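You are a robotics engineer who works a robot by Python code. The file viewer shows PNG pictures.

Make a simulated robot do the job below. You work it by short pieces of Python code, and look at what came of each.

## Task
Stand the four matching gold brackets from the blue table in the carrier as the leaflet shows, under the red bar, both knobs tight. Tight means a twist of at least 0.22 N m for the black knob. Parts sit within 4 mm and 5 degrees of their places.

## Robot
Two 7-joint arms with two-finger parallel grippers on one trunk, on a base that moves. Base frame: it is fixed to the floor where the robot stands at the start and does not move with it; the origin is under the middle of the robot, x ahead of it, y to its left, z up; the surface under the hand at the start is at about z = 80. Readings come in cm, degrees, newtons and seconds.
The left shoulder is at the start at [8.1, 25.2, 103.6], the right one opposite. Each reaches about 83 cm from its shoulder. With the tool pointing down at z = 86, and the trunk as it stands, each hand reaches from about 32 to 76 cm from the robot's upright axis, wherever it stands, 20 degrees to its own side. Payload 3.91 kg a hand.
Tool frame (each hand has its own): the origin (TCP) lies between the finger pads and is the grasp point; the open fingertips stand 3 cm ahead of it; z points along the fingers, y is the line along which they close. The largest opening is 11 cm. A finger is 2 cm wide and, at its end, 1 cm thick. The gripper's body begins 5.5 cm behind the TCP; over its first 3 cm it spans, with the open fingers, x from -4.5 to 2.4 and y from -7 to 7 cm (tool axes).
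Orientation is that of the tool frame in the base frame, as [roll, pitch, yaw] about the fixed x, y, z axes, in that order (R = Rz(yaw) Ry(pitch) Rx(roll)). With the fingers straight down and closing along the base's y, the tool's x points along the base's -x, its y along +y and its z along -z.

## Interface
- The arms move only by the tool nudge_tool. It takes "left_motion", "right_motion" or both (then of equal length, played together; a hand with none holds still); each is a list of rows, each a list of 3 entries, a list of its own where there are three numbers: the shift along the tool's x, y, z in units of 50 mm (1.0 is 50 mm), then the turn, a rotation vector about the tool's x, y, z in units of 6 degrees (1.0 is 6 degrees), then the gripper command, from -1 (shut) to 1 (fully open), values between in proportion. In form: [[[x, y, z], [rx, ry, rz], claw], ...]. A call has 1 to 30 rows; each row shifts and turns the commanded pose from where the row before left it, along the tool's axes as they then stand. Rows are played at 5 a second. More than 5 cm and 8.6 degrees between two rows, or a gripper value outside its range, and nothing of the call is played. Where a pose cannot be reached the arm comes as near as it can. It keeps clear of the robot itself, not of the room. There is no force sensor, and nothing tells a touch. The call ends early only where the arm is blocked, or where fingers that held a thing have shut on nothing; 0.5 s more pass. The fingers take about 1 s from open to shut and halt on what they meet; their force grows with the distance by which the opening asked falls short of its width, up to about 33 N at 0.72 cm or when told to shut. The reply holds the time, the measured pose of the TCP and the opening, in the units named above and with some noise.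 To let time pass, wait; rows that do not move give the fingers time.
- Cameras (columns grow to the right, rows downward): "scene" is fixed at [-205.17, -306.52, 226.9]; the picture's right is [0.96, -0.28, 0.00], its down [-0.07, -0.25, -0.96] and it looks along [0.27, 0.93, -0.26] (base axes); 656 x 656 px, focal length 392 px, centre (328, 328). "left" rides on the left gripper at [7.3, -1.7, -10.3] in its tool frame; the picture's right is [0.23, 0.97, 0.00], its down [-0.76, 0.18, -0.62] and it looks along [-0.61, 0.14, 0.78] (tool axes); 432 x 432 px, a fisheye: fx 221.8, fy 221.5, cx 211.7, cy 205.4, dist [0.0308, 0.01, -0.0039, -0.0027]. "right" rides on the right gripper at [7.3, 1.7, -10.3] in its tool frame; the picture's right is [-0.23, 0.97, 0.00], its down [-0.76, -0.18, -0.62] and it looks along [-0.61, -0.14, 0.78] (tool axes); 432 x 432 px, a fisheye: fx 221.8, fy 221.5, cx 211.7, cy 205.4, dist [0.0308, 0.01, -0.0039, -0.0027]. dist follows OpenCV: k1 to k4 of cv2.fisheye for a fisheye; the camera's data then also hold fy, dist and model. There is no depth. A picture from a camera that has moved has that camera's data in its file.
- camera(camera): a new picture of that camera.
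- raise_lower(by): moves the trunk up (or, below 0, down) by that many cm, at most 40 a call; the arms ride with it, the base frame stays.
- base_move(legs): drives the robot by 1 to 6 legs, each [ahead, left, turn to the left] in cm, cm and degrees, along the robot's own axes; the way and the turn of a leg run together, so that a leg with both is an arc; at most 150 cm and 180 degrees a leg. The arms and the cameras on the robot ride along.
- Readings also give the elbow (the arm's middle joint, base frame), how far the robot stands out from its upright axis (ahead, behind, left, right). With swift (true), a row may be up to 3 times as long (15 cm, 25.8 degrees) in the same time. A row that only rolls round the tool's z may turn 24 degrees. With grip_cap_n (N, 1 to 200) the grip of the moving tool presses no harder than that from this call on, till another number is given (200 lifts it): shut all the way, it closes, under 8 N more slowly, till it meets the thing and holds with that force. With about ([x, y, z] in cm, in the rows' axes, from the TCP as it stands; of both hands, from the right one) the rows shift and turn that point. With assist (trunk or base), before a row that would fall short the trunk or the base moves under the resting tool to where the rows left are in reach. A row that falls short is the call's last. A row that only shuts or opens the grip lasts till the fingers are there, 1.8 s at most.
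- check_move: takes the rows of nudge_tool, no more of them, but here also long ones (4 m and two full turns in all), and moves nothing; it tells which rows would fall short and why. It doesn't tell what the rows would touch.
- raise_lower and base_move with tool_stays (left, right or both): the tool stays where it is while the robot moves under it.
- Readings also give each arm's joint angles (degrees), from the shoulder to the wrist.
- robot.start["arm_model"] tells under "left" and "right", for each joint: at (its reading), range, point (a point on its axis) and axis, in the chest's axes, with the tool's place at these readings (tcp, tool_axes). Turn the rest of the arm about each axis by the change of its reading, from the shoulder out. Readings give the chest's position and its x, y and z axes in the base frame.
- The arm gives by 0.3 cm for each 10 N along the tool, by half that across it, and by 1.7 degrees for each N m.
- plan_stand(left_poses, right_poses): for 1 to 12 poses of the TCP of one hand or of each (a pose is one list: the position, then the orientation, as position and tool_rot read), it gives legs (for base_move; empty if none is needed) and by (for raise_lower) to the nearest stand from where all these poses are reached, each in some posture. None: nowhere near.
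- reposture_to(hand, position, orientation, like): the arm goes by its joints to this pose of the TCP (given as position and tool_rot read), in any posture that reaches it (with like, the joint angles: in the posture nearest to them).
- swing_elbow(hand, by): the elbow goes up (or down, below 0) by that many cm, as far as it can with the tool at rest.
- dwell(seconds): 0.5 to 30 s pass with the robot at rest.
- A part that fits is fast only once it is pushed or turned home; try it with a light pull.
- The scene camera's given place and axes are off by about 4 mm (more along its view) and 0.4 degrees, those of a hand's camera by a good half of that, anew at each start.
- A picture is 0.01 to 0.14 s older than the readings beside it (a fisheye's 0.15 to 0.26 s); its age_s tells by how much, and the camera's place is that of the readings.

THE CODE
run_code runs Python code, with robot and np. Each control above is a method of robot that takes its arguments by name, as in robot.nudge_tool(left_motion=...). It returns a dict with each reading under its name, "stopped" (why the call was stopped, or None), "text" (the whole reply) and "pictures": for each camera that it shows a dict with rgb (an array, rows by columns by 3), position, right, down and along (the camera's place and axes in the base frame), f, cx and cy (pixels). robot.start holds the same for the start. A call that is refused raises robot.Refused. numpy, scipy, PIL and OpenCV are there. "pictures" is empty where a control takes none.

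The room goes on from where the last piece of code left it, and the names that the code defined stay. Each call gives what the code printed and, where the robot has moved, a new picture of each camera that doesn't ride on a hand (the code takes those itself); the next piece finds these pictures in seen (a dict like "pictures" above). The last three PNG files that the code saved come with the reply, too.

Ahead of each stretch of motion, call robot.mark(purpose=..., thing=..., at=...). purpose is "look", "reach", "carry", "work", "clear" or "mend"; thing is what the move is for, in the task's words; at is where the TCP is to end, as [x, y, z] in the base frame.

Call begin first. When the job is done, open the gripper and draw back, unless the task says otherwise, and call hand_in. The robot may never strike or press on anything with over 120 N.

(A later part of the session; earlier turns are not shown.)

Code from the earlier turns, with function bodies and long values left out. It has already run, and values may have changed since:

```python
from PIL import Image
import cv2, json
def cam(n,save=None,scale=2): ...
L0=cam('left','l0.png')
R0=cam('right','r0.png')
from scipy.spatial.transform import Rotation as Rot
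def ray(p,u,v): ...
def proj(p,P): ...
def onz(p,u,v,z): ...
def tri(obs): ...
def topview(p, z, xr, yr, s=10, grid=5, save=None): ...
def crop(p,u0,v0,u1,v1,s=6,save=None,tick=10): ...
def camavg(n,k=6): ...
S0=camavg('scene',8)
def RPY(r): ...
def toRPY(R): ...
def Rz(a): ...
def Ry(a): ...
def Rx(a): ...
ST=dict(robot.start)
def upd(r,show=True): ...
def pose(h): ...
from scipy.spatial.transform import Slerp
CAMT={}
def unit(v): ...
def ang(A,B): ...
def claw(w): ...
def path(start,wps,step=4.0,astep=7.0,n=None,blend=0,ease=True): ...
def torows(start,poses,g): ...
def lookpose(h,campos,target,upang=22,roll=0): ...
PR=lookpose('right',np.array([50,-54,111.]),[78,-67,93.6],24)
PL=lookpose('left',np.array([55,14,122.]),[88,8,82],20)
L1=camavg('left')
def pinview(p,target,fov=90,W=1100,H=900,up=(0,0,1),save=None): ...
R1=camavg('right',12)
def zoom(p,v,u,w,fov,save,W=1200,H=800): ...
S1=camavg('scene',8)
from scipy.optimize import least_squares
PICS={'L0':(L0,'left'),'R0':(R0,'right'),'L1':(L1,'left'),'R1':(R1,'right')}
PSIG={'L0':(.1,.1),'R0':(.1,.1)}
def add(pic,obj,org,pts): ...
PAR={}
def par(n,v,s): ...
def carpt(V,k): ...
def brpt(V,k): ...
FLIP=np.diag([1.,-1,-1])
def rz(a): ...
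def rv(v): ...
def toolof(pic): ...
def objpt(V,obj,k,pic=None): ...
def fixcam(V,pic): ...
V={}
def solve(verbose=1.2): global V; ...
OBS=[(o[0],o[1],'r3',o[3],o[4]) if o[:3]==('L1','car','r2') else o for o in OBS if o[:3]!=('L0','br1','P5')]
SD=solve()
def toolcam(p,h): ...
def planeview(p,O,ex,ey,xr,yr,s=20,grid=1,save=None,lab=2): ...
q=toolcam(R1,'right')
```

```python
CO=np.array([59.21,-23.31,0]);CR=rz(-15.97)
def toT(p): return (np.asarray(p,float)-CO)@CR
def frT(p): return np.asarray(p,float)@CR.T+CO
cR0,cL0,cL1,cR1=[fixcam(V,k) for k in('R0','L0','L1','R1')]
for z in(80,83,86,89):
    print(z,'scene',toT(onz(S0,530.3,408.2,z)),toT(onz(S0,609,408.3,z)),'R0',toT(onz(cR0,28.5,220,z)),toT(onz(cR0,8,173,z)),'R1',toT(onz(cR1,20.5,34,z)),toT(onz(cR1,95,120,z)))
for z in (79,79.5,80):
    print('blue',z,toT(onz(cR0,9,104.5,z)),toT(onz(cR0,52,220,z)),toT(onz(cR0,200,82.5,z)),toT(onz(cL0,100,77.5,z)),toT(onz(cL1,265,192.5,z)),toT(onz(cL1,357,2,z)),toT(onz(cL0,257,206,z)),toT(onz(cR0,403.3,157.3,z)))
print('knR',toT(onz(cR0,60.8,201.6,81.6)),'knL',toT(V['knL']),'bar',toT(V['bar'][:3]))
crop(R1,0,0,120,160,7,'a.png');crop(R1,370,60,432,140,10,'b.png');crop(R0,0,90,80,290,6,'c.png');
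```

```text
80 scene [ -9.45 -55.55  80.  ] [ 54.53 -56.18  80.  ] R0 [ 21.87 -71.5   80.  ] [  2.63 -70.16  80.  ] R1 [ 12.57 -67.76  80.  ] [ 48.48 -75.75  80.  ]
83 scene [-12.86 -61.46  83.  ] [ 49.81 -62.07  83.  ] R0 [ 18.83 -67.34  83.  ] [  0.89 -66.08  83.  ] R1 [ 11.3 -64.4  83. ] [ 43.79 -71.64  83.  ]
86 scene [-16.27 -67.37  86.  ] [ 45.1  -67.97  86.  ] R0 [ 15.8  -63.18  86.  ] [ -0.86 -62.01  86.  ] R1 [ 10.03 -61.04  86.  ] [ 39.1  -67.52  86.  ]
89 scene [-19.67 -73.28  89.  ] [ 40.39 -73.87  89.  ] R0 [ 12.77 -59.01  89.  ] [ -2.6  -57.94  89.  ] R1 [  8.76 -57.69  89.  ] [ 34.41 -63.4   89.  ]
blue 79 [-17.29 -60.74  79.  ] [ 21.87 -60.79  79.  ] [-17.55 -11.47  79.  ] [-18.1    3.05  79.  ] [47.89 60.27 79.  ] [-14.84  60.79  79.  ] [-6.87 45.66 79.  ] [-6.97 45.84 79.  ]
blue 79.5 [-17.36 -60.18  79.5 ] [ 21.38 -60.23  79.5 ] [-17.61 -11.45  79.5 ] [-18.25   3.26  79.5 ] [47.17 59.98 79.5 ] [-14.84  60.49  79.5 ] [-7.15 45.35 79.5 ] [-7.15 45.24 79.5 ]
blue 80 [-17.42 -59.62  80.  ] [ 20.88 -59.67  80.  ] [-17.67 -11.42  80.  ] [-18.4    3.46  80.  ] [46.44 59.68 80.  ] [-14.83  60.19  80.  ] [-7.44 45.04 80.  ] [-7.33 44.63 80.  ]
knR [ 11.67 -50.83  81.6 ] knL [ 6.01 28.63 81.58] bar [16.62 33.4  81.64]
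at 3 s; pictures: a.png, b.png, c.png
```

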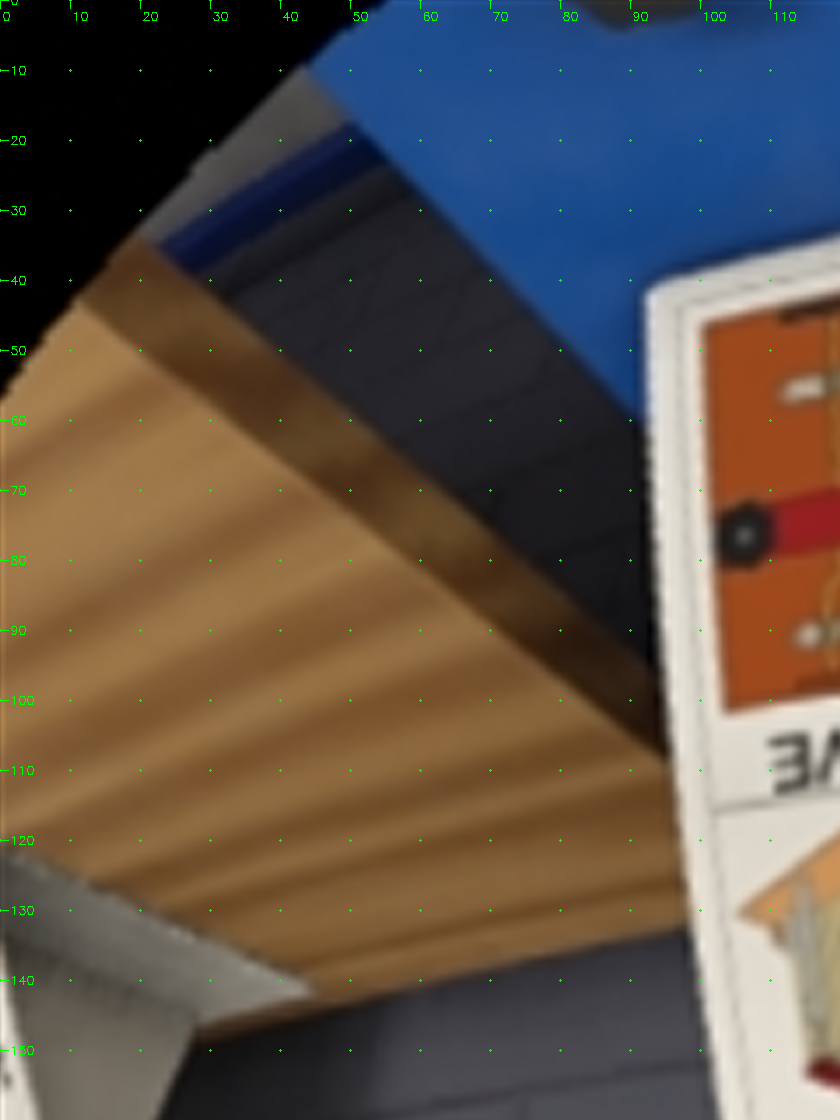

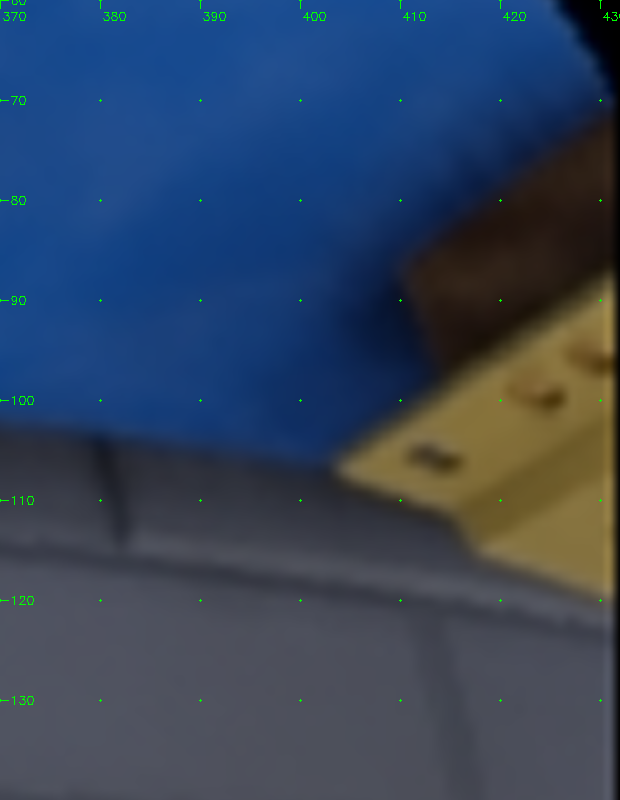

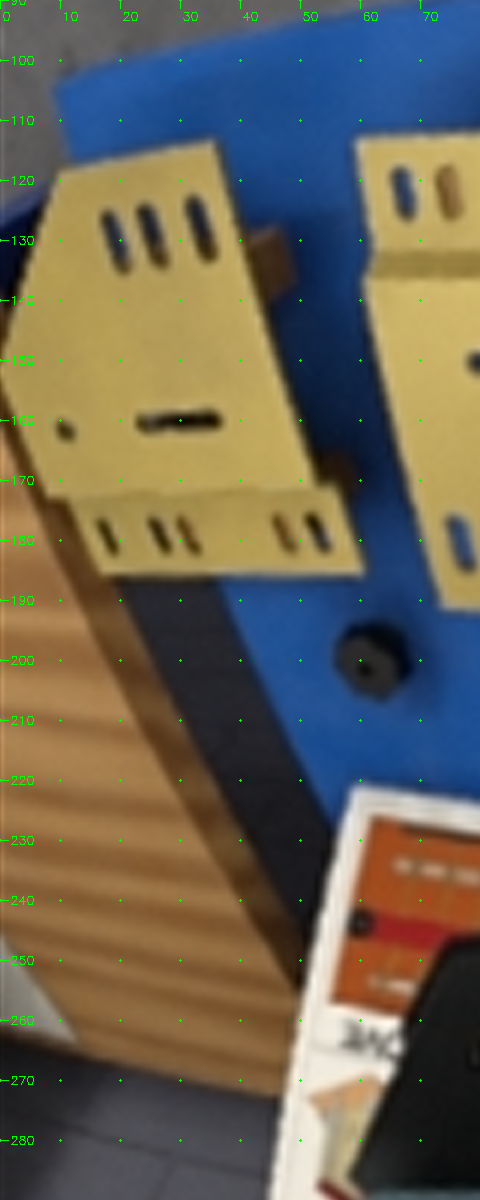

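```python
for z in(84,85,86):
    print(z,'scene',toT(onz(S0,530.3,408.2,z)),'R0',toT(onz(cR0,24.5,220,z)),toT(onz(cR0,8,182,z)),toT(onz(cR0,44,255,z)),'R1',toT(onz(cR1,10.5,43,z)),toT(onz(cR1,95,109,z)))
print('scene check',toT(onz(S0,503.5,386.5,80.1)),toT(onz(S0,492,375,80.1)),toT(onz(S0,522,411,79.5)),toT(onz(S0,552,403,81)))
AM=robot.start['arm_model']
def fk(h,q,ch):
    m=AM[h];R=ch[1].copy();t=ch[0].copy();pts=[];axs=[]
    for i in range(7):
        a=np.array(m['axis'][i]);p=np.array(m['point'][i])
        pts.append(R@p+t);axs.append(R@a)
        Ri=rv(a/np.linalg.norm(a)*(q[i]-m['at'][i]));t=t+R@(p-Ri@p);R=R@Ri
    return R@np.array(m['tcp'])+t,R@np.array(m['tool_axes']).T,np.array(pts),np.array(axs)
def chest(S=None):
    S=S or ST
    return np.array(S['chest position'],float),np.array(S['chest axes'],float).T
def logR(R): return cv2.Rodrigues(R)[0].ravel()
def ik(h,q,P,ch,it=30,W=None,center=0.0):
    q=np.array(q,float);rg=np.array(AM[h]['range'])
    for k in range(it):
        p,R,pts,axs=fk(h,q,ch)
        e=np.r_[(P[0]-p)/30,logR(P[1]@R.T)]
        if np.linalg.norm(e)<3e-4 and (k>3 or not center): break
        J=np.vstack([np.cross(axs,p-pts).T/30,axs.T])
        w=np.ones(7) if W is None else np.array(W,float)
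        for rep in range(3):
            Jw=J*w;Ji=w[:,None]*(Jw.T@np.linalg.inv(Jw@Jw.T+1e-4*np.eye(6)))
            dq=Ji@e
            if center and k<3:
                g=-center*((q-rg.mean(1))/(rg[:,1]-rg[:,0])*2)**3
                dq+=(np.eye(7)-Ji@J)@(g*(w>0))
            bad=((q>=rg[:,1])&(dq>0))|((q<=rg[:,0])&(dq<0))
            if not bad.any(): break
            w=w*(~bad)
        dq*=min(1,.3/max(np.abs(dq).max(),1e-9))
        q=np.clip(q+np.degrees(dq),rg[:,0],rg[:,1])
    return q,np.linalg.norm(e)
for h,P in(('left',PL),('right',PR)):
    f=fk(h,ST[h+'_joint angles'],chest());print(f[0],toRPY(f[1]),f[2][3],ST[h+'_position'],ST[h+'_elbow'])
    for c in(0,.02,.05,.1):
        q=robot.start[h+'_joint angles']
        for X in path((np.array(robot.start[h+'_position']),RPY(robot.start[h+'_tool_rot'])),[P],n=22): q,e=ik(h,q,X,chest(),center=c)
        print(c,q,ST[h+'_joint angles'])
```

```text
84 scene [-14.   -63.43  84.  ] R0 [ 18. -68.  84.] [  3.29 -66.59  84.  ] [ 35.68 -69.12  84.  ] R1 [ 11.15 -66.43  84.  ] [ 37.32 -66.62  84.  ]
85 scene [-15.13 -65.4   85.  ] R0 [ 16.98 -66.56  85.  ] [  2.64 -65.18  85.  ] [ 34.23 -67.66  85.  ] R1 [ 10.71 -65.2   85.  ] [ 35.94 -65.38  85.  ]
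86 scene [-16.27 -67.37  86.  ] R0 [ 15.97 -65.13  86.  ] [  1.98 -63.78  86.  ] [ 32.78 -66.19  86.  ] R1 [ 10.28 -63.96  86.  ] [ 34.55 -64.14  86.  ]
scene check [-12.32 -12.33  80.1 ] [-11.42  15.63  80.1 ] [-18.04 -59.4   79.5 ] [ 12.22 -48.28  81.  ]
[ 65.8   12.14 114.93] [174.95  20.66 155.55] [ 37.71  30.38 118.19] [65.78, 12.03, 114.97] [37.73, 30.44, 118.27]
0 [ 146.52   13.67  -73.67   54.21  -95.93  101.98 -162.63] [149.4, 14.0, -80.4, 53.7, -89.8, 98.9, -162.5]
0.02 [ 148.64   14.18  -78.51   54.21  -91.64   99.7  -162.48] [149.4, 14.0, -80.4, 53.7, -89.8, 98.9, -162.5]
0.05 [ 149.83   14.39  -81.22   54.21  -89.27   98.43 -162.47] [149.4, 14.0, -80.4, 53.7, -89.8, 98.9, -162.5]
0.1 [ 150.16   14.43  -81.95   54.21  -88.64   98.09 -162.47] [149.4, 14.0, -80.4, 53.7, -89.8, 98.9, -162.5]
[ 61.47 -59.43 109.32] [-166.79   44.22  173.83] [ 18.57 -53.36 118.13] [61.43, -59.43, 109.51] [18.72, -53.49, 118.54]
0 [  6.5  119.46  31.83  78.35  90.3  -56.65  22.58] [6.6, 119.6, 31.5, 78.3, 90.7, -56.6, 22.3]
0.02 [  4.66 118.13  35.52  78.35  88.33 -58.37  22.55] [6.6, 119.6, 31.5, 78.3, 90.7, -56.6, 22.3]
0.05 [  3.3  117.29  38.1   78.35  87.05 -59.5   22.5 ] [6.6, 119.6, 31.5, 78.3, 90.7, -56.6, 22.3]
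0.1 [  2.5  116.84  39.58  78.35  86.34 -60.13  22.46] [6.6, 119.6, 31.5, 78.3, 90.7, -56.6, 22.3]
at 3 s; pictures: none, as the robot has not moved
```

```python
TZ=79.5;TH=.25
def brpose(n): x=V[n];return np.array([x[0],x[1],V['bz'][0]]),rz(x[2])@FLIP
def mul(A,B): return A[0]+A[1]@B[0],A[1]@B[1]
def inv(A): return -A[1].T@A[0],A[1].T
def loc(A,p): return (np.asarray(p)-A[0])@A[1]
print('supports',loc(brpose('br5'),onz(cR0,46.3,127.5,TZ)),loc(brpose('br5'),onz(cR0,49.5,137,TZ)),loc(brpose('br5'),onz(cR0,57,165,TZ)),loc(brpose('br5'),onz(cR0,59.5,172,TZ)),loc(brpose('br1'),onz(cL0,257,206,TZ)),loc(brpose('br1'),onz(cL0,249.5,211,TZ)))
def grasp(a,b,phi,s):
    f=np.radians(phi);z=np.array([np.sin(f),-np.cos(f),0]);x=s*np.array([-np.cos(f),-np.sin(f),0])
    return np.array([a,b,TH/2]),np.array([x,np.cross(z,x),z]).T
def pickpose(n,G,th):
    B=brpose(n);z=G[1][:,2]
    piv=max([np.array(c) for c in[(5.3,2.3,TH/2),(18.3,2.3,TH/2),(5.3,12.2,TH/2),(18.3,12.2,TH/2)]],key=lambda c:c@z)
    P=mul(B,G);pw=B[0]+B[1]@piv;ax=np.cross([0,0,1],P[1][:,2]);Q=rv(ax*th)
    return pw+Q@(P[0]-pw),Q@P[1]
def carpose(n='car'): return V[n][:3].copy(),rz(V[n][3])
BUP=np.array([[1.,0,0],[0,0,1],[0,-1,0]]).T
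def slotpose(i,n='car'):
    g=lambda k:V[k][0]
    u0=(g('ku')+g('ou'))/2-g('L')/2
    return mul(carpose(n),(np.array([u0,(g('f0')+g('r0')+g('j'))/2+(2.5-i)*g('pitch')+TH/2,0]),BUP))
def sh(P,d): return P[0]+np.array(d,float),P[1]
def sht(P,d): return P[0]+P[1]@np.array(d,float),P[1]
def shT(P,d): return P[0]+CR@np.array(d,float),P[1]
TF=(CO,CR)
def box(F,lo,hi): lo=np.array(lo,float);hi=np.array(hi,float);return (F[0]+F[1]@((lo+hi)/2),F[1],(hi-lo)/2)
def brboxes(B): return [box(B,(0,0,0),(14.6,8.7,TH)),box(B,(2,0,0),(14.6,10.8,TH)),box(B,(4,0,0),(14.6,12.8,TH)),box(B,(6,0,0),(14.6,14.9,TH)),box(B,(8.1,0,0),(14.6,17.1,TH)),box(B,(14.6,0,.3),(19.5,17.1,1.3))]
WHERE={n:None for n in('br1','br2','br4','br5')}
def world():
    O={'table':[box(TF,(-17.8,-60.2,75),(47.5,60.3,TZ))],'wood':[box(TF,(-16.5,-200,81),(46,-65.3,85.5))]}
    C=carpose()
    O['carrier']=[box(C,(-12.4,-14.7,-.6),(9.4,14.7,0)),box(C,(-12.1,-10.2,0),(-11.4,10.2,2)),box(C,(-7.9,-10.2,0),(-6.6,10.2,4.6)),box(C,(5.4,-10.2,0),(6.6,10.2,4.6))]
    O['posts']=[box(C,(-.8,s*12.6-.8,0),(.8,s*12.6+.8,16.9)) for s in(1,-1)]+[box(C,(-.4,s*12.6-.4,0),(.4,s*12.6+.4,19.8)) for s in(1,-1)]
    O['bar']=[box((V['bar'][:3],rz(V['bar'][3])),(-1.6,-14.3,-2.2),(1.6,14.3,0))]
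    O['knobs']=[box(TF,(4,26.6,TZ),(8,30.6,81.8)),box(TF,(9.7,-52.8,TZ),(13.7,-48.8,81.8))]
    O['leaflet']=[box((np.array([70.5,-66,79.5]),rz(-22.5)@Ry(30)),(0,-22,0),(1,22,32))]
    for n in WHERE:
        B=brpose(n);O['sup'+n]=[box(B,(5.3,2.3,TH),(7.4,12.2,5.5)),box(B,(16.2,2.3,1.3),(18.3,12.2,5.5))]
        if WHERE[n] is None: O[n]=brboxes(B)
        elif WHERE[n]!='hand': O[n]=brboxes(slotpose(WHERE[n]))
    return O
def sdist(pts,b):
    d=np.abs((pts-b[0])@b[1])-b[2]
    return np.linalg.norm(np.maximum(d,0),axis=-1)+np.minimum(d.max(-1),0)
def gridp(xs,ys,zs): return np.stack(np.meshgrid(xs,ys,zs),-1).reshape(-1,3)
BRP=np.array([(a,b,TH/2 if a<14.8 else 1.15) for a in np.linspace(0,19.45,14) for b in np.linspace(0,min(17.1,8.7+1.03*a),10)])
def parts(h,q,ch,w,P=None,held=None):
    p,R,pts,axs=fk(h,q,ch)
    if P is not None: p,R=P
    T=lambda X:X@R.T+p
    ln=lambda a,b,t0,t1:a+np.linspace(t0,t1,8)[:,None]*(b-a)
    D={'finger':(T(np.vstack([gridp([-1,1],[-w/2-1,-w/2,w/2,w/2+1],np.linspace(-5.5,3,9)),gridp([-1,1],[-w/2-1.5,w/2+1.5],[-7,-5,-2,.5])])),0),
       'body':(T(gridp(np.linspace(-4.5,2.4,6),np.linspace(-5.6,5.6,11),[-5.5,-8,-10.2])),0),
       'cam':(T(np.array([CAMT[h][0],CAMT[h][0]+[0,0,-2],[4.5,0,-12.5]])),2),
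       'wrist':(ln(p-10*R[:,2],pts[5],.3,1),4),'fore':(ln(pts[3],pts[5],0,.75),6),'upper':(ln(pts[1],pts[3],.3,1),5.5)}
    if held is not None: B=mul((p,R),inv(held));D['held']=(BRP@B[1].T+B[0],0)
    return D
def clear(h,q,ch,w,P=None,held=None,O=None):
    O=O or world();out={}
    for k,(X,r) in parts(h,q,ch,w,P,held).items():
        for n,bs in O.items(): out[k,n]=min(sdist(X,b).min() for b in bs)-r
    return out
def margin(h,q): rg=np.array(AM[h]['range']);return np.minimum(q-rg[:,0],rg[:,1]-q)
def sim(h,q,poses,ch,w=8,held=None,thr=2.5,show=True):
    O=world();mc={};mm=np.full(7,999.);me=0;mj=0;q=np.array(q,float)
    ws=w if hasattr(w,'__len__') else [w]*len(poses)
    for P,w in zip(poses,ws):
        q0=q;q,e=ik(h,q,P,ch);me=max(me,e);mm=np.minimum(mm,margin(h,q));mj=max(mj,np.abs(q-q0).max())
        for k,d in clear(h,q,ch,w,P,held,O).items(): mc[k]=min(mc.get(k,99),d)
    if show: print(' q',q.round(0),'err %.3f'%me,'marg',mm.min().round(0),'J%d'%(mm.argmin()+1),'jstep %.0f'%mj,'elbowT',toT(fk(h,q,ch)[2][3]).round(0),{k:round(float(d),1) for k,d in mc.items() if d<thr})
    return q
G1=grasp(9.3,15.4,35,1)
PK=pickpose('br1',G1,10);PP=mul(slotpose(1),G1)
print(toT(PK[0]),toRPY(PK[1]),toT(PP[0]),toRPY(PP[1]))
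ch=chest()
q=sim('left',ST['left_joint angles'],path(pose('left'),[sht(PK,(0,0,-9)),PK]),ch)
rng=np.random.default_rng(0)
def sols(h,P,ch,n=60):
    rg=np.array(AM[h]['range']);out=[]
    for i in range(n):
        q,e=ik(h,rng.uniform(rg[:,0],rg[:,1]),P,ch,it=60)
        if e<1e-3 and all(np.abs(q-o).max()>20 for o in out): out.append(q)
    return sorted(out,key=lambda q:fk(h,q,ch)[2][3][2])
for q in sols('left',PK,ch):
    print(q.round(0),toT(fk('left',q,ch)[2][3]).round(0))
    sim('left',q,path(PK,[sh(PK,(0,0,12)),sh(PP,(0,0,10)),PP]),ch,w=.3,thr=-9)
```

```text
supports [5.23 2.8  5.47] [7.81 2.59 5.47] [15.85  2.91  5.47] [18.02  2.86  5.47] [ 5.48 12.02  5.47] [ 7.75 11.93  5.47]
[-4.5  41.01 87.6 ] [100.     0.   109.28] [-1.78  6.95 95.47] [-180.     35.    164.03]
 q [ 137.   20. -130.  103. -163.   88. -143.] err 0.000 marg 1.0 J5 jstep 10 elbowT [-35.  50. 109.] {('finger', 'supbr1'): 2.4, ('finger', 'br1'): 0.9}
[ 62.   4. -28. 103. -40. -69. -44.] [-45.  38.  75.]
 q [108. -19. -52.  68.  26. -98.  46.] err 0.000 marg 0.0 J2 jstep 11 elbowT [-30.  28.  97.] {}
[ 54. -23.  -5. 103. 131.  48. 111.] [-46.  24.  76.]
 q [ 73. -23. -28. 100. 164. 102. 172.] err 0.650 marg 0.0 J2 jstep 11 elbowT [-38.  25.  82.] {}
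[ 54. -23.  -5. 103. -49. -48. -69.] [-46.  24.  76.]
 q [108. -19. -52.  68.  26. -98.  46.] err 0.000 marg 0.0 J2 jstep 11 elbowT [-30.  28.  97.] {}
[ 64.   7. -31. 103. 141.  71. 139.] [-45.  40.  76.]
 q [ 73. -23. -28. 100. 164. 102. 172.] err 0.650 marg 0.0 J2 jstep 11 elbowT [-38.  25.  82.] {}
[ 75.  20. -49. 103. -29. -81. -26.] [-43.  48.  81.]
 q [108. -19. -52.  68.  26. -98.  46.] err 0.000 marg 0.0 J2 jstep 11 elbowT [-30.  28.  97.] {}
[ 92.  28. -71. 103. 163.  89. 172.] [-41.  53.  88.]
 q [ 73. -23. -28. 100. 164. 102. 172.] err 0.650 marg 0.0 J2 jstep 9 elbowT [-38.  25.  82.] {}
[110.  31. -94. 103.  -4. -92.   8.] [-38.  54.  96.]
 q [108. -19. -52.  68.  27. -98.  46.] err 0.000 marg 0.0 J2 jstep 6 elbowT [-30.  28.  97.] {}
[ 137.   21. -129.  103. -163.   89. -143.] [-35.  50. 109.]
 q [ 131.  -10.  -85.   68. -116.   80. -116.] err 0.000 marg 3.0 J5 jstep 6 elbowT [-29.  33. 108.] {}
[ 148.    8. -147.  103.   29.  -82.   53.] [-33.  44. 115.]
 q [ 145.  -12. -105.   68.   84.  -65.   68.] err 0.000 marg 1.0 J3 jstep 7 elbowT [-31.  32. 114.] {}
at 3 s; pictures: none, as the robot has not moved
```

```python
print(toT(pose('right')[0]),toT(pose('left')[0]))
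for phi,a in((0,10.7),(10,10.0),(20,9.6)):
    G1=grasp(a,15.9,phi,1)
    PK=pickpose('br1',G1,11);PP=mul(slotpose(1),G1)
    print(phi,toT(PK[0]),toRPY(PK[1]),toT(PP[0]),toRPY(PP[1]))
    pre=sht(PK,(0,0,-7))
    WHERE['br1']=None
    via=(frT([-14,14,106]),Slerp([0,1],Rot.from_matrix([pose('right')[1],PK[1]]))(.7).as_matrix())
    q=sim('right',ST['right_joint angles'],path(pose('right'),[via,pre,PK],blend=2),ch,thr=4)
    WHERE['br1']='hand'
    q=sim('right',q,path(PK,[sh(PK,(0,0,12)),sh(PP,(0,0,10)),PP]),ch,w=.3,thr=4)
WHERE['br1']=None
```

```text
[ 12.07 -34.12 109.51] [ -3.41  35.78 114.97]
0 [-3.47 40.17 87.44] [101.     0.   144.28] [-0.38  6.95 95.97] [-180.      0.    164.03]
 q [-66. 147.  85. 102.   0. -14. 172.] err 0.519 marg 0.0 J1 jstep 17 elbowT [-16. -23.  98.] {('finger', 'table'): 2.4, ('finger', 'posts'): 3.0, ('finger', 'supbr1'): 2.6, ('finger', 'br1'): 1.1, ('body', 'table'): 3.5}
 q [-43. 147.  89.  77. 100. -97.  69.] err 0.643 marg 0.0 J1 jstep 65 elbowT [-17. -23. 110.] {('finger', 'posts'): 2.1, ('finger', 'supbr1'): 3.8, ('body', 'posts'): 1.6, ('wrist', 'posts'): 2.2}
10 [-4.07 40.4  87.67] [101.     0.   134.28] [-1.08  6.95 95.97] [-180.     10.    164.03]
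 q [-66. 147.  86. 106.   2. -23. 172.] err 0.547 marg 0.0 J1 jstep 23 elbowT [-16. -23.  98.] {('finger', 'table'): 2.7, ('finger', 'posts'): 3.1, ('finger', 'supbr1'): 2.3, ('finger', 'br1'): 0.8, ('body', 'table'): 3.7}
 q [-42. 147.  88.  86.  92. -93.  74.] err 0.652 marg 0.0 J1 jstep 39 elbowT [-17. -23. 110.] {('finger', 'posts'): 2.2, ('finger', 'supbr1'): 3.9, ('body', 'posts'): 1.8, ('wrist', 'posts'): 3.9}
20 [-4.4  40.53 87.85] [101.     0.   124.28] [-1.48  6.95 95.97] [-180.     20.    164.03]
 q [-66. 147.  87. 108.   3. -32. 172.] err 0.590 marg 0.0 J1 jstep 36 elbowT [-16. -23.  98.] {('finger', 'table'): 2.9, ('finger', 'posts'): 3.1, ('finger', 'supbr1'): 2.3, ('finger', 'br1'): 0.6, ('body', 'table'): 3.9}
 q [-41. 147.  88.  95.  83. -90.  79.] err 0.772 marg 0.0 J1 jstep 24 elbowT [-17. -23. 111.] {('finger', 'posts'): 2.4, ('body', 'posts'): 2.3}
at 3 s; pictures: none, as the robot has not moved
```

```python
for s in(1,-1):
  G1=grasp(10.0,15.9,10,s)
  PK=pickpose('br1',G1,11);PP=mul(slotpose(1),G1)
  print('s',s)
  for q in sols('right',PK,ch,50):
    print(q.round(0),toT(fk('right',q,ch)[2][3]).round(0),{k:round(float(d),1) for k,d in clear('right',q,ch,8,PK).items() if d<4 and k[0] in('fore','upper','wrist')})
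    sim('right',q,path(PK,[sh(PK,(0,0,12)),sh(PP,(0,0,10)),PP]),ch,w=.3,thr=-9)
```

```text
s 1
[ 70. -23. -23.  74.  18. -39.  70.] [-33.   3.  81.] {('fore', 'table'): 2.4}
 q [ 123.   28.  -69.   86.   77. -107.   70.] err 0.000 marg 0.0 J2 jstep 15 elbowT [-15. -20. 104.] {}
[  73.  -18.  -30.   74. -161.   37. -101.] [-31.   1.  81.] {('fore', 'table'): 1.8}
 q [ 123.   28.  -69.   86. -103.  107. -110.] err 0.000 marg 0.0 J6 jstep 11 elbowT [-15. -20. 104.] {}
[  81.   -7.  -48.   74. -163.   33.  -76.] [-26.  -3.  83.] {('fore', 'table'): 1.3, ('fore', 'carrier'): 2.9, ('upper', 'table'): 3.2}
 q [ 123.   28.  -69.   86. -103.  107. -110.] err 0.000 marg 0.0 J6 jstep 10 elbowT [-15. -20. 104.] {}
[ 97.   2. -73.  74.   8. -28. 142.] [-20.  -6.  89.] {('fore', 'carrier'): 3.4}
 q [139.  30. -93.  86.  93. -92.  72.] err 0.000 marg 14.0 J6 jstep 13 elbowT [-16. -21. 111.] {}
[108.   4. -90.  74.   0. -27. 169.] [-18.  -6.  95.] {}
 q [ 158.   24. -123.   86.  113.  -74.   67.] err 0.000 marg 4.0 J7 jstep 22 elbowT [-20. -19. 120.] {}
[ 127.   -1. -118.   74.  -13.  -30. -147.] [-17.  -4. 104.] {}
 q [ 170.   12. -147.   85.  -42.   59. -125.] err 0.136 marg 0.0 J1 jstep 18 elbowT [-23. -14. 125.] {}
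[ 136.   -7. -132.   74.  163.   33.   55.] [-19.  -1. 108.] {}
 q [ 165.   19. -134.   86.  123.  -66.   63.] err 0.000 marg 0.0 J1 jstep 17 elbowT [-21. -17. 123.] {}
s -1
[  70.  -23.  -23.   74. -162.   39.   70.] [-33.   3.  81.] {('fore', 'table'): 2.4}
 q [ 123.   28.  -69.   86. -103.  107.   70.] err 0.006 marg 0.0 J2 jstep 13 elbowT [-15. -20. 104.] {}
[ 74. -15. -34.  74.  18. -36. -95.] [-30.   0.  81.] {('fore', 'table'): 1.7}
 q [ 123.   28.  -69.   86.   77. -107. -110.] err 0.000 marg 0.0 J6 jstep 12 elbowT [-15. -20. 104.] {}
[ 96.   1. -71.  74.   9. -28. -41.] [-20.  -6.  89.] {('fore', 'table'): 3.4, ('fore', 'carrier'): 3.2, ('upper', 'table'): 3.9}
 q [ 136.   30.  -89.   86.   90.  -95. -108.] err 0.000 marg 12.0 J6 jstep 12 elbowT [-16. -21. 110.] {}
[110.   4. -92.  74.  -1. -27.  -8.] [-18.  -6.  95.] {}
 q [ 159.   23. -125.   86.  115.  -72. -114.] err 0.000 marg 5.0 J1 jstep 26 elbowT [-20. -19. 120.] {}
[ 126.   -0. -115.   74.  -12.  -29.   30.] [-17.  -4. 103.] {}
 q [ 170.   12. -147.   85.  -42.   59.   55.] err 0.136 marg 0.0 J1 jstep 18 elbowT [-23. -14. 125.] {}
[ 134.   -5. -129.   74.  164.   32. -130.] [-19.  -2. 107.] {}
 q [ 165.   19. -134.   86.  123.  -66. -117.] err 0.000 marg 0.0 J1 jstep 17 elbowT [-21. -17. 123.] {}
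[ 139.  -10. -138.   74.  -18.  -34.   63.] [-20.   0. 110.] {}
 q [ 165.   19. -134.   86.  -57.   66.   63.] err 0.000 marg 0.0 J1 jstep 20 elbowT [-21. -17. 123.] {}
at 3 s; pictures: none, as the robot has not moved
```

```python
robot.mark(purpose='reach',thing='gold bracket (near left)',at=(pose('left')[0]+[0,0,11]).tolist())
r=upd(robot.raise_lower(by=11))
L2=camavg('left');R2=camavg('right')
Image.fromarray(np.hstack([L2['rgb'],R2['rgb']])).resize((1728,864),Image.LANCZOS).save('a.png')
S2=camavg('scene',6)
crop(S2,410,280,570,470,6,'b.png');
```

```text
time: 4.6
left_position: [65.82, 12.21, 125.94]
left_tool_rot: [175.0, 20.7, 155.6]
left_grip_width: 11.0
left_joint angles: [141.2, 10.1, -79.5, 44.7, -92.0, 98.6, -167.8]
left_elbow: [35.79, 28.17, 129.07]
right_position: [61.51, -59.31, 120.36]
right_tool_rot: [-166.9, 44.3, 173.6]
right_grip_width: 11.02
right_joint angles: [-5.2, 123.3, 32.1, 73.1, 94.4, -54.3, 20.5]
right_elbow: [18.63, -52.11, 129.83]
trunk travel left (down, up): [-40.7, 10.8]
robot x, y, heading: [0.0, 0.04, -0.0]
stands out: [70.2, 28.8, 35.5, 66.6]
chest position: [4.42, 0.07, 115.23]
chest axes: [[0.898, 0.0001, -0.4401], [0.0, 1.0, 0.0001], [0.4401, -0.0001, 0.898]]
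at 5 s; pictures: scene, a.png, b.png
```

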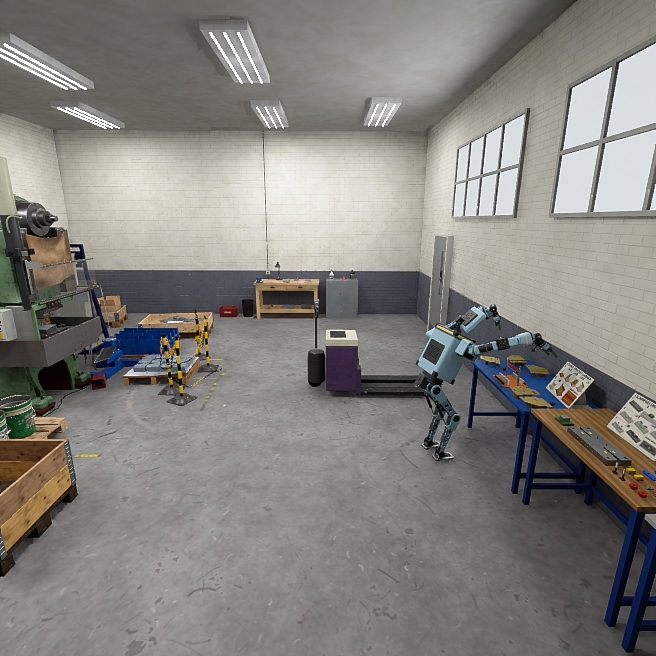

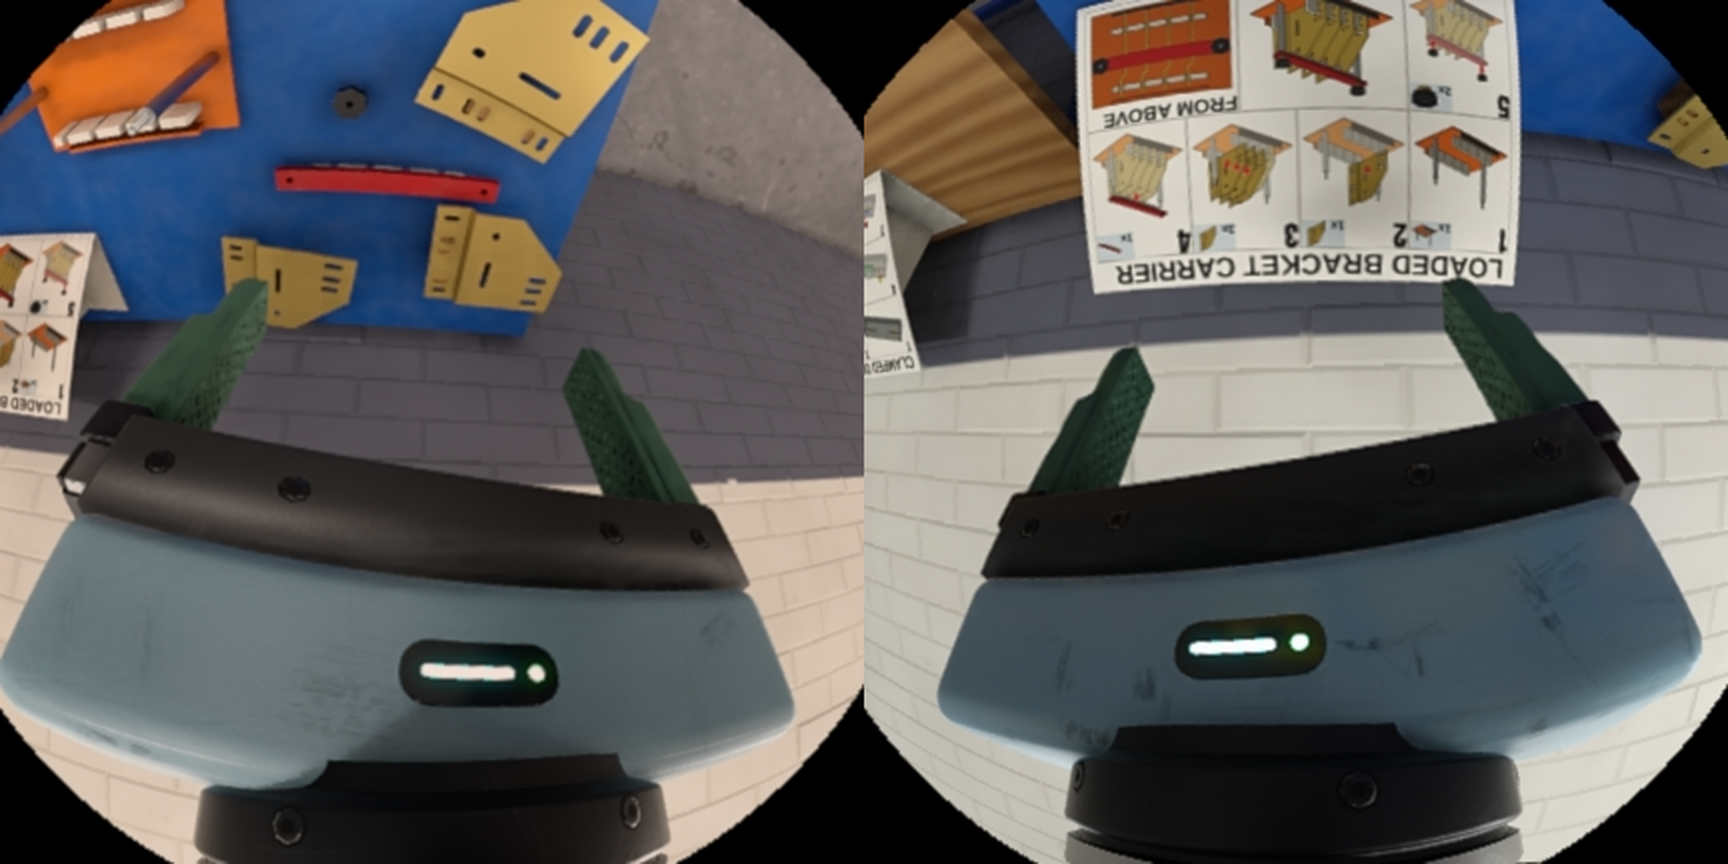

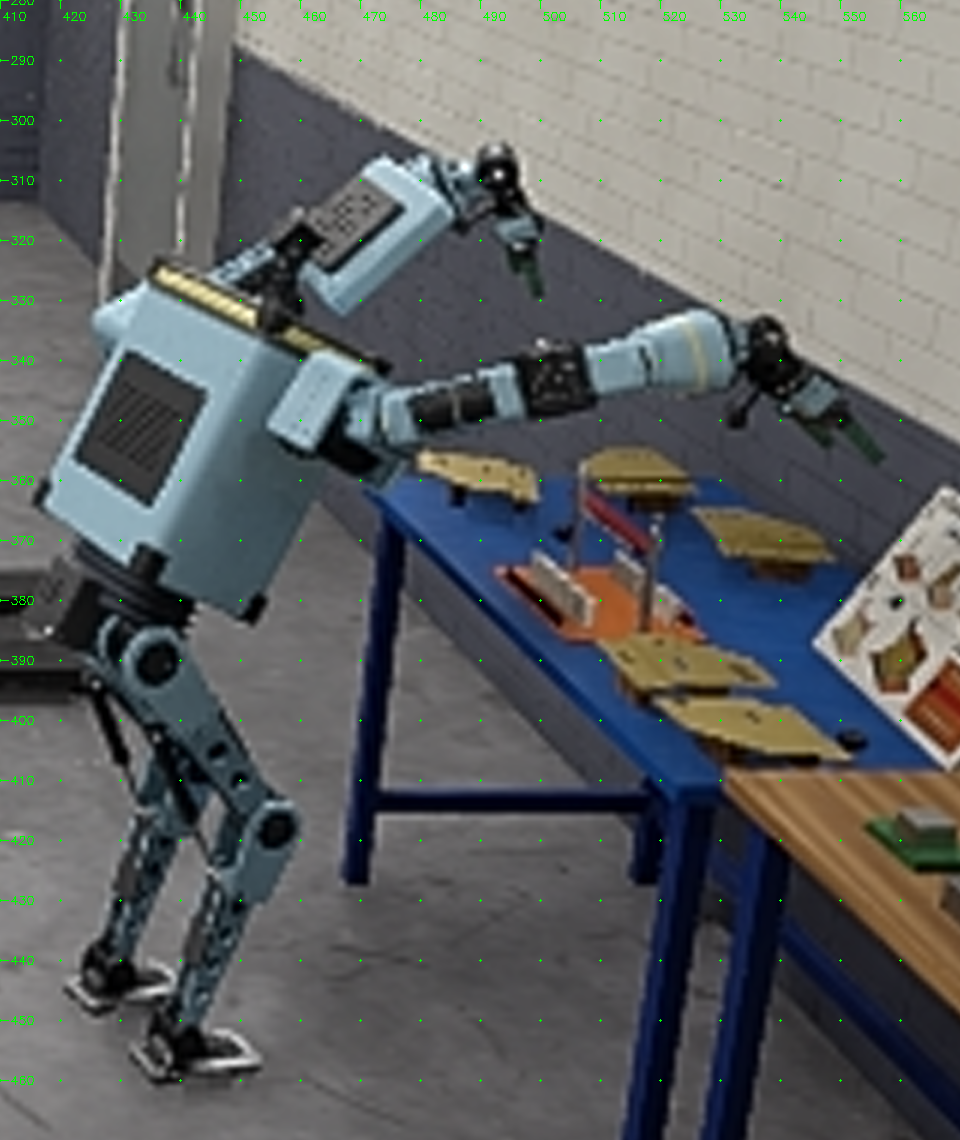

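```python
I0=(np.zeros(3),np.eye(3))
Z={h:fk(h,np.zeros(7),I0) for h in AM}
for h in Z: print(h,Z[h][0],Z[h][2],Z[h][3],Z[h][1])
def euler3(Rm,axes):
    idx=[int(np.abs(a).argmax()) for a in axes];sg=np.array([np.sign(a[i]) for a,i in zip(axes,idx)])
    e=Rot.from_matrix(Rm).as_euler(''.join('XYZ'[i] for i in idx),degrees=True)
    e2=np.stack([e[:,0]+180,(-e[:,1] if idx[0]==idx[2] else 180-e[:,1]),e[:,2]+180],1)
    return e*sg,e2*sg
J4T={}
for h in Z:
    t=np.linspace(9,150,400);p=Z[h][2]
    W=Rot.from_rotvec(np.radians(t)[:,None]*Z[h][3][3]).apply(p[5]-p[3])+p[3]
    J4T[h]=(np.linalg.norm(W-p[1],axis=1)[::-1],t[::-1])
def allik(h,P,ch,n=72):
    p0,R0_,pts,axs=Z[h];rg=np.array(AM[h]['range'])
    p,R=mul(inv(ch),P);Rt=R@R0_.T;W=p+Rt@(pts[5]-p0)-pts[1];d=np.linalg.norm(W)
    if d>J4T[h][0][-1] or d<J4T[h][0][0]: return np.zeros((0,7)),np.zeros((0,3))
    q4=np.interp(d,*J4T[h]);R4=rv(axs[3]*q4);W0=R4@(pts[5]-pts[3])+pts[3]-pts[1]
    A=Rot.align_vectors([W],[W0])[0].as_matrix()
    Rs=Rot.from_rotvec(np.linspace(0,2*np.pi,n,endpoint=False)[:,None]*W/d).as_matrix()@A
    Rw=np.transpose(Rs@R4,(0,2,1))@Rt
    E=(Rs@(pts[3]-pts[1])+pts[1])@ch[1].T+ch[0]
    Q=np.vstack([np.c_[a,np.full(n,q4),b] for a in euler3(Rs,axs[:3]) for b in euler3(Rw,axs[4:])])
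    mid=rg.mean(1);Q=(Q-mid+180)%360-180+mid
    ok=(margin(h,Q)>0).all(1)
    return Q[ok],np.tile(E,(4,1))[ok]
Q,E=allik('left',pose('left'),chest());print(Q[np.abs(Q-ST['left_joint angles']).sum(1).argmin()],ST['left_joint angles'],J4T['left'][0][[0,-1]])
CH0=chest()
def standch(u,v,hd): return mul((frT([u,v,0]),CR@rz(hd)),CH0)
DOWN=np.diag([-1.,1,-1])
def downT(u,v,z,yaw=0): return frT([u,v,z]),CR@rz(yaw)@DOWN
def best(h,P,ch):
    Q,E=allik(h,P,ch)
    if not len(Q): return -9
    W=P[0]-19*P[1][:,2]
    X=toT(E[:,None]+np.linspace(0,.75,6)[None,:,None]*(W-E)[:,None])
    cl=(np.hypot(np.maximum(-17.8-X[...,0],0),np.maximum(X[...,2]-83,0))-6).min(1)
    m=margin(h,Q);m[:,3]=np.minimum(m[:,3],(Q[:,3]-15))
    return np.minimum(m.min(1),cl*8).max()
GS={'br1':grasp(9.3,15.5,30,1),'br2':grasp(9.6,15.7,20,1),'br4':grasp(12.3,15.7,-25,-1),'br5':grasp(6.5,13.9,90,1)}
TASK=[('left',pickpose('br1',GS['br1'],11)),('left',mul(slotpose(1),GS['br1'])),('left',pickpose('br2',GS['br2'],11)),('left',mul(slotpose(2),GS['br2'])),('left',pickpose('br4',GS['br4'],11)),('left',mul(slotpose(3),GS['br4'])),('left',sh(mul(slotpose(3),GS['br4']),(0,0,18))),
 ('right',pickpose('br4',GS['br4'],11)),('right',mul(slotpose(3),GS['br4'])),('right',pickpose('br5',GS['br5'],8)),('right',mul(slotpose(4),GS['br5'])),('left',downT(16.6,33.4,83,90)),('left',downT(0,0,103,90)),('left',downT(6,28.6,83)),('left',downT(0,12.6,103)),('right',downT(11.7,-50.8,83)),('right',downT(0,-12.6,103))]
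print('   b1 p1 b2 p2 b4 p4 p4h | Rb4 Rp4 b5 p5 bar pbar kL pL kR pR')
for hd in(0,-8,8):
  for u in(-50,-46,-42):
    for v in(-10,-4,2,8):
        c=standch(u,v,hd);print((u,v,hd),np.array([best(h,P,c) for h,P in TASK]).round(0).astype(int))
```

```text
left [  2.01  25.19 -83.  ] [[  2.    18.2    0.  ]
 [  2.    25.2    0.  ]
 [  2.    25.2   -9.99]
 [  5.    25.19 -33.28]
 [  2.    25.2  -43.11]
 [  2.01  25.19 -64.  ]
 [  2.01  25.19 -69.5 ]] [[ 0. -1.  0.]
 [ 1.  0. -0.]
 [ 0.  0.  1.]
 [ 0. -1.  0.]
 [ 0.  0.  1.]
 [ 0. -1.  0.]
 [-0.  0.  1.]] [[-1. -0.  0.]
 [-0.  1. -0.]
 [-0. -0. -1.]]
right [  2.01 -25.2  -82.99] [[  2.   -18.2    0.  ]
 [  2.   -25.2    0.  ]
 [  2.   -25.2   -9.98]
 [  5.   -25.2  -33.27]
 [  2.   -25.2  -43.11]
 [  2.   -25.2  -63.99]
 [  2.01 -25.2  -69.49]] [[ 0. -1.  0.]
 [-1.  0. -0.]
 [ 0. -0. -1.]
 [ 0. -1. -0.]
 [ 0.  0. -1.]
 [ 0. -1. -0.]
 [ 0.  0. -1.]] [[-1. -0.  0.]
 [-0.  1.  0.]
 [-0.  0. -1.]]
[ 141.25    9.82  -79.45   44.25  -92.05   98.67 -167.94] [141.2, 10.1, -79.5, 44.7, -92.0, 98.6, -167.8] [22.49 64.27]
   b1 p1 b2 p2 b4 p4 p4h | Rb4 Rp4 b5 p5 bar pbar kL pL kR pR
(-50, -10, 0) [22 16 -9 26 27 27 13  4 10 28 30 -1 32 43 29 41 33]
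(-50, -4, 0) [19 20 25 31 23 25 12  3 21 38 22 20 32 42 29 33 31]
(-50, 2, 0) [17 27 43 36 19 17  5  3 27 49 15 27 30 43 32 17 32]
(-50, 8, 0) [17 34 48 28  8  0 -9  3 26 56 10 29 20 42 31 -9 29]
(-46, -10, 0) [17  8 19 18 24 29 16  3 17 25 26 35 31 41 28 41 31]
(-46, -4, 0) [13 13 41 24 21 29 16  4 26 35 17 41 32 41 30 42 32]
(-46, 2, 0) [11 19 50 31 20 22 14  3 30 46 10 41 32 41 30 39 30]
(-46, 8, 0) [12 28 50 27  9 11  4  4 29 55  5 41 23 42 33 21 29]
(-42, -10, 0) [12  1 36 10 21 32 18  3 21 22 23 42 29 41 23 42 32]
(-42, -4, 0) [ 8  6 51 16 20 33 19  4 29 32 14 42 33 40 25 42 30]
(-42, 2, 0) [ 6 13 51 24 18 26 18  4 32 44  6 42 32 39 29 43 26]
(-42, 8, 0) [ 6 21 51 27  9 15 12  5 32 51  0 42 24 39 32 40 23]
(-50, -10, -8) [19  9  5 18 25 28 15  5 -9 31 25 30 30 42 26 25 27]
(-50, -4, -8) [14 13 36 23 25 29 16  4  6 41 27 39 31 42 28  8 32]
(-50, 2, -8) [12 19 51 31 22 28 14  4 17 52 20 42 32 41 30 -9 32]
(-50, 8, -8) [12 27 51 36 17 19  8  4 23 61 15 42 31 40 31 -9 30]
(-46, -10, -8) [14  1 30 10 22 31 16  3  1 27 25 42 30 43 24 42 29]
(-46, -4, -8) [ 9  6 49 16 23 31 17  4 14 36 22 41 30 42 25 37 32]
(-46, 2, -8) [ 7 12 53 24 20 32 18  4 23 48 15 42 33 40 29 22 31]
(-46, 8, -8) [ 7 20 53 33 17 24 16  4 27 58 10 42 32 40 30 -9 32]
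(-42, -10, -8) [10 -9 42  3 21 33 17  3  8 24 25 42 22 37 15 43 31]
(-42, -4, -8) [ 5 -9 56  9 21 35 20  4 19 33 18 41 28 33 17 43 32]
(-42, 2, -8) [ 2  6 55 17 18 34 21  4 27 44 10 41 33 31 21 42 32]
(-42, 8, -8) [ 2 15 50 27 17 27 20  4 30 55  5 41 32 31 27 26 29]
(-50, -10, 8) [28 24 -9 34 27 21  7  3 24 27 25 -9 33 41 31 43 32]
(-50, -4, 8) [24 28 -9 37 21 13 -9  3 29 37 17 -9 28 41 31 43 30]
(-50, 2, 8) [23 34 30 28 10 -9 -9  4 28 49 10 -9 19 41 33 34 29]
(-50, 8, 8) [23 26 43 18 -9 -9 -9  3 28 53  5 -9  8 40 29 10 26]
(-46, -10, 8) [21 16 -9 25 25 26 14  3 28 24 22 11 32 42 29 44 32]
(-46, -4, 8) [18 20 30 31 22 19 11  3 32 34 13 24 31 42 32 44 29]
(-46, 2, 8) [16 26 45 29 12  9  2  4 32 46  5 30 22 41 32 43 26]
(-46, 8, 8) [17 26 47 19  0 -9 -9  4 29 51  0 31 12 41 32 35 24]
(-42, -10, 8) [16  8 24 17 23 30 16  3 31 23 19 38 33 43 30 43 29]
(-42, -4, 8) [12 13 44 23 20 23 17  4 35 33 10 42 32 42 30 43 23]
(-42, 2, 8) [10 19 48 29 13 14 10  4 33 42  2 42 24 42 32 42 18]
(-42, 8, 8) [11 25 48 19  2  2 -9  5 32 47 -9 42 14 41 32 43 16]
at 5 s; pictures: none, as the robot has not moved
```

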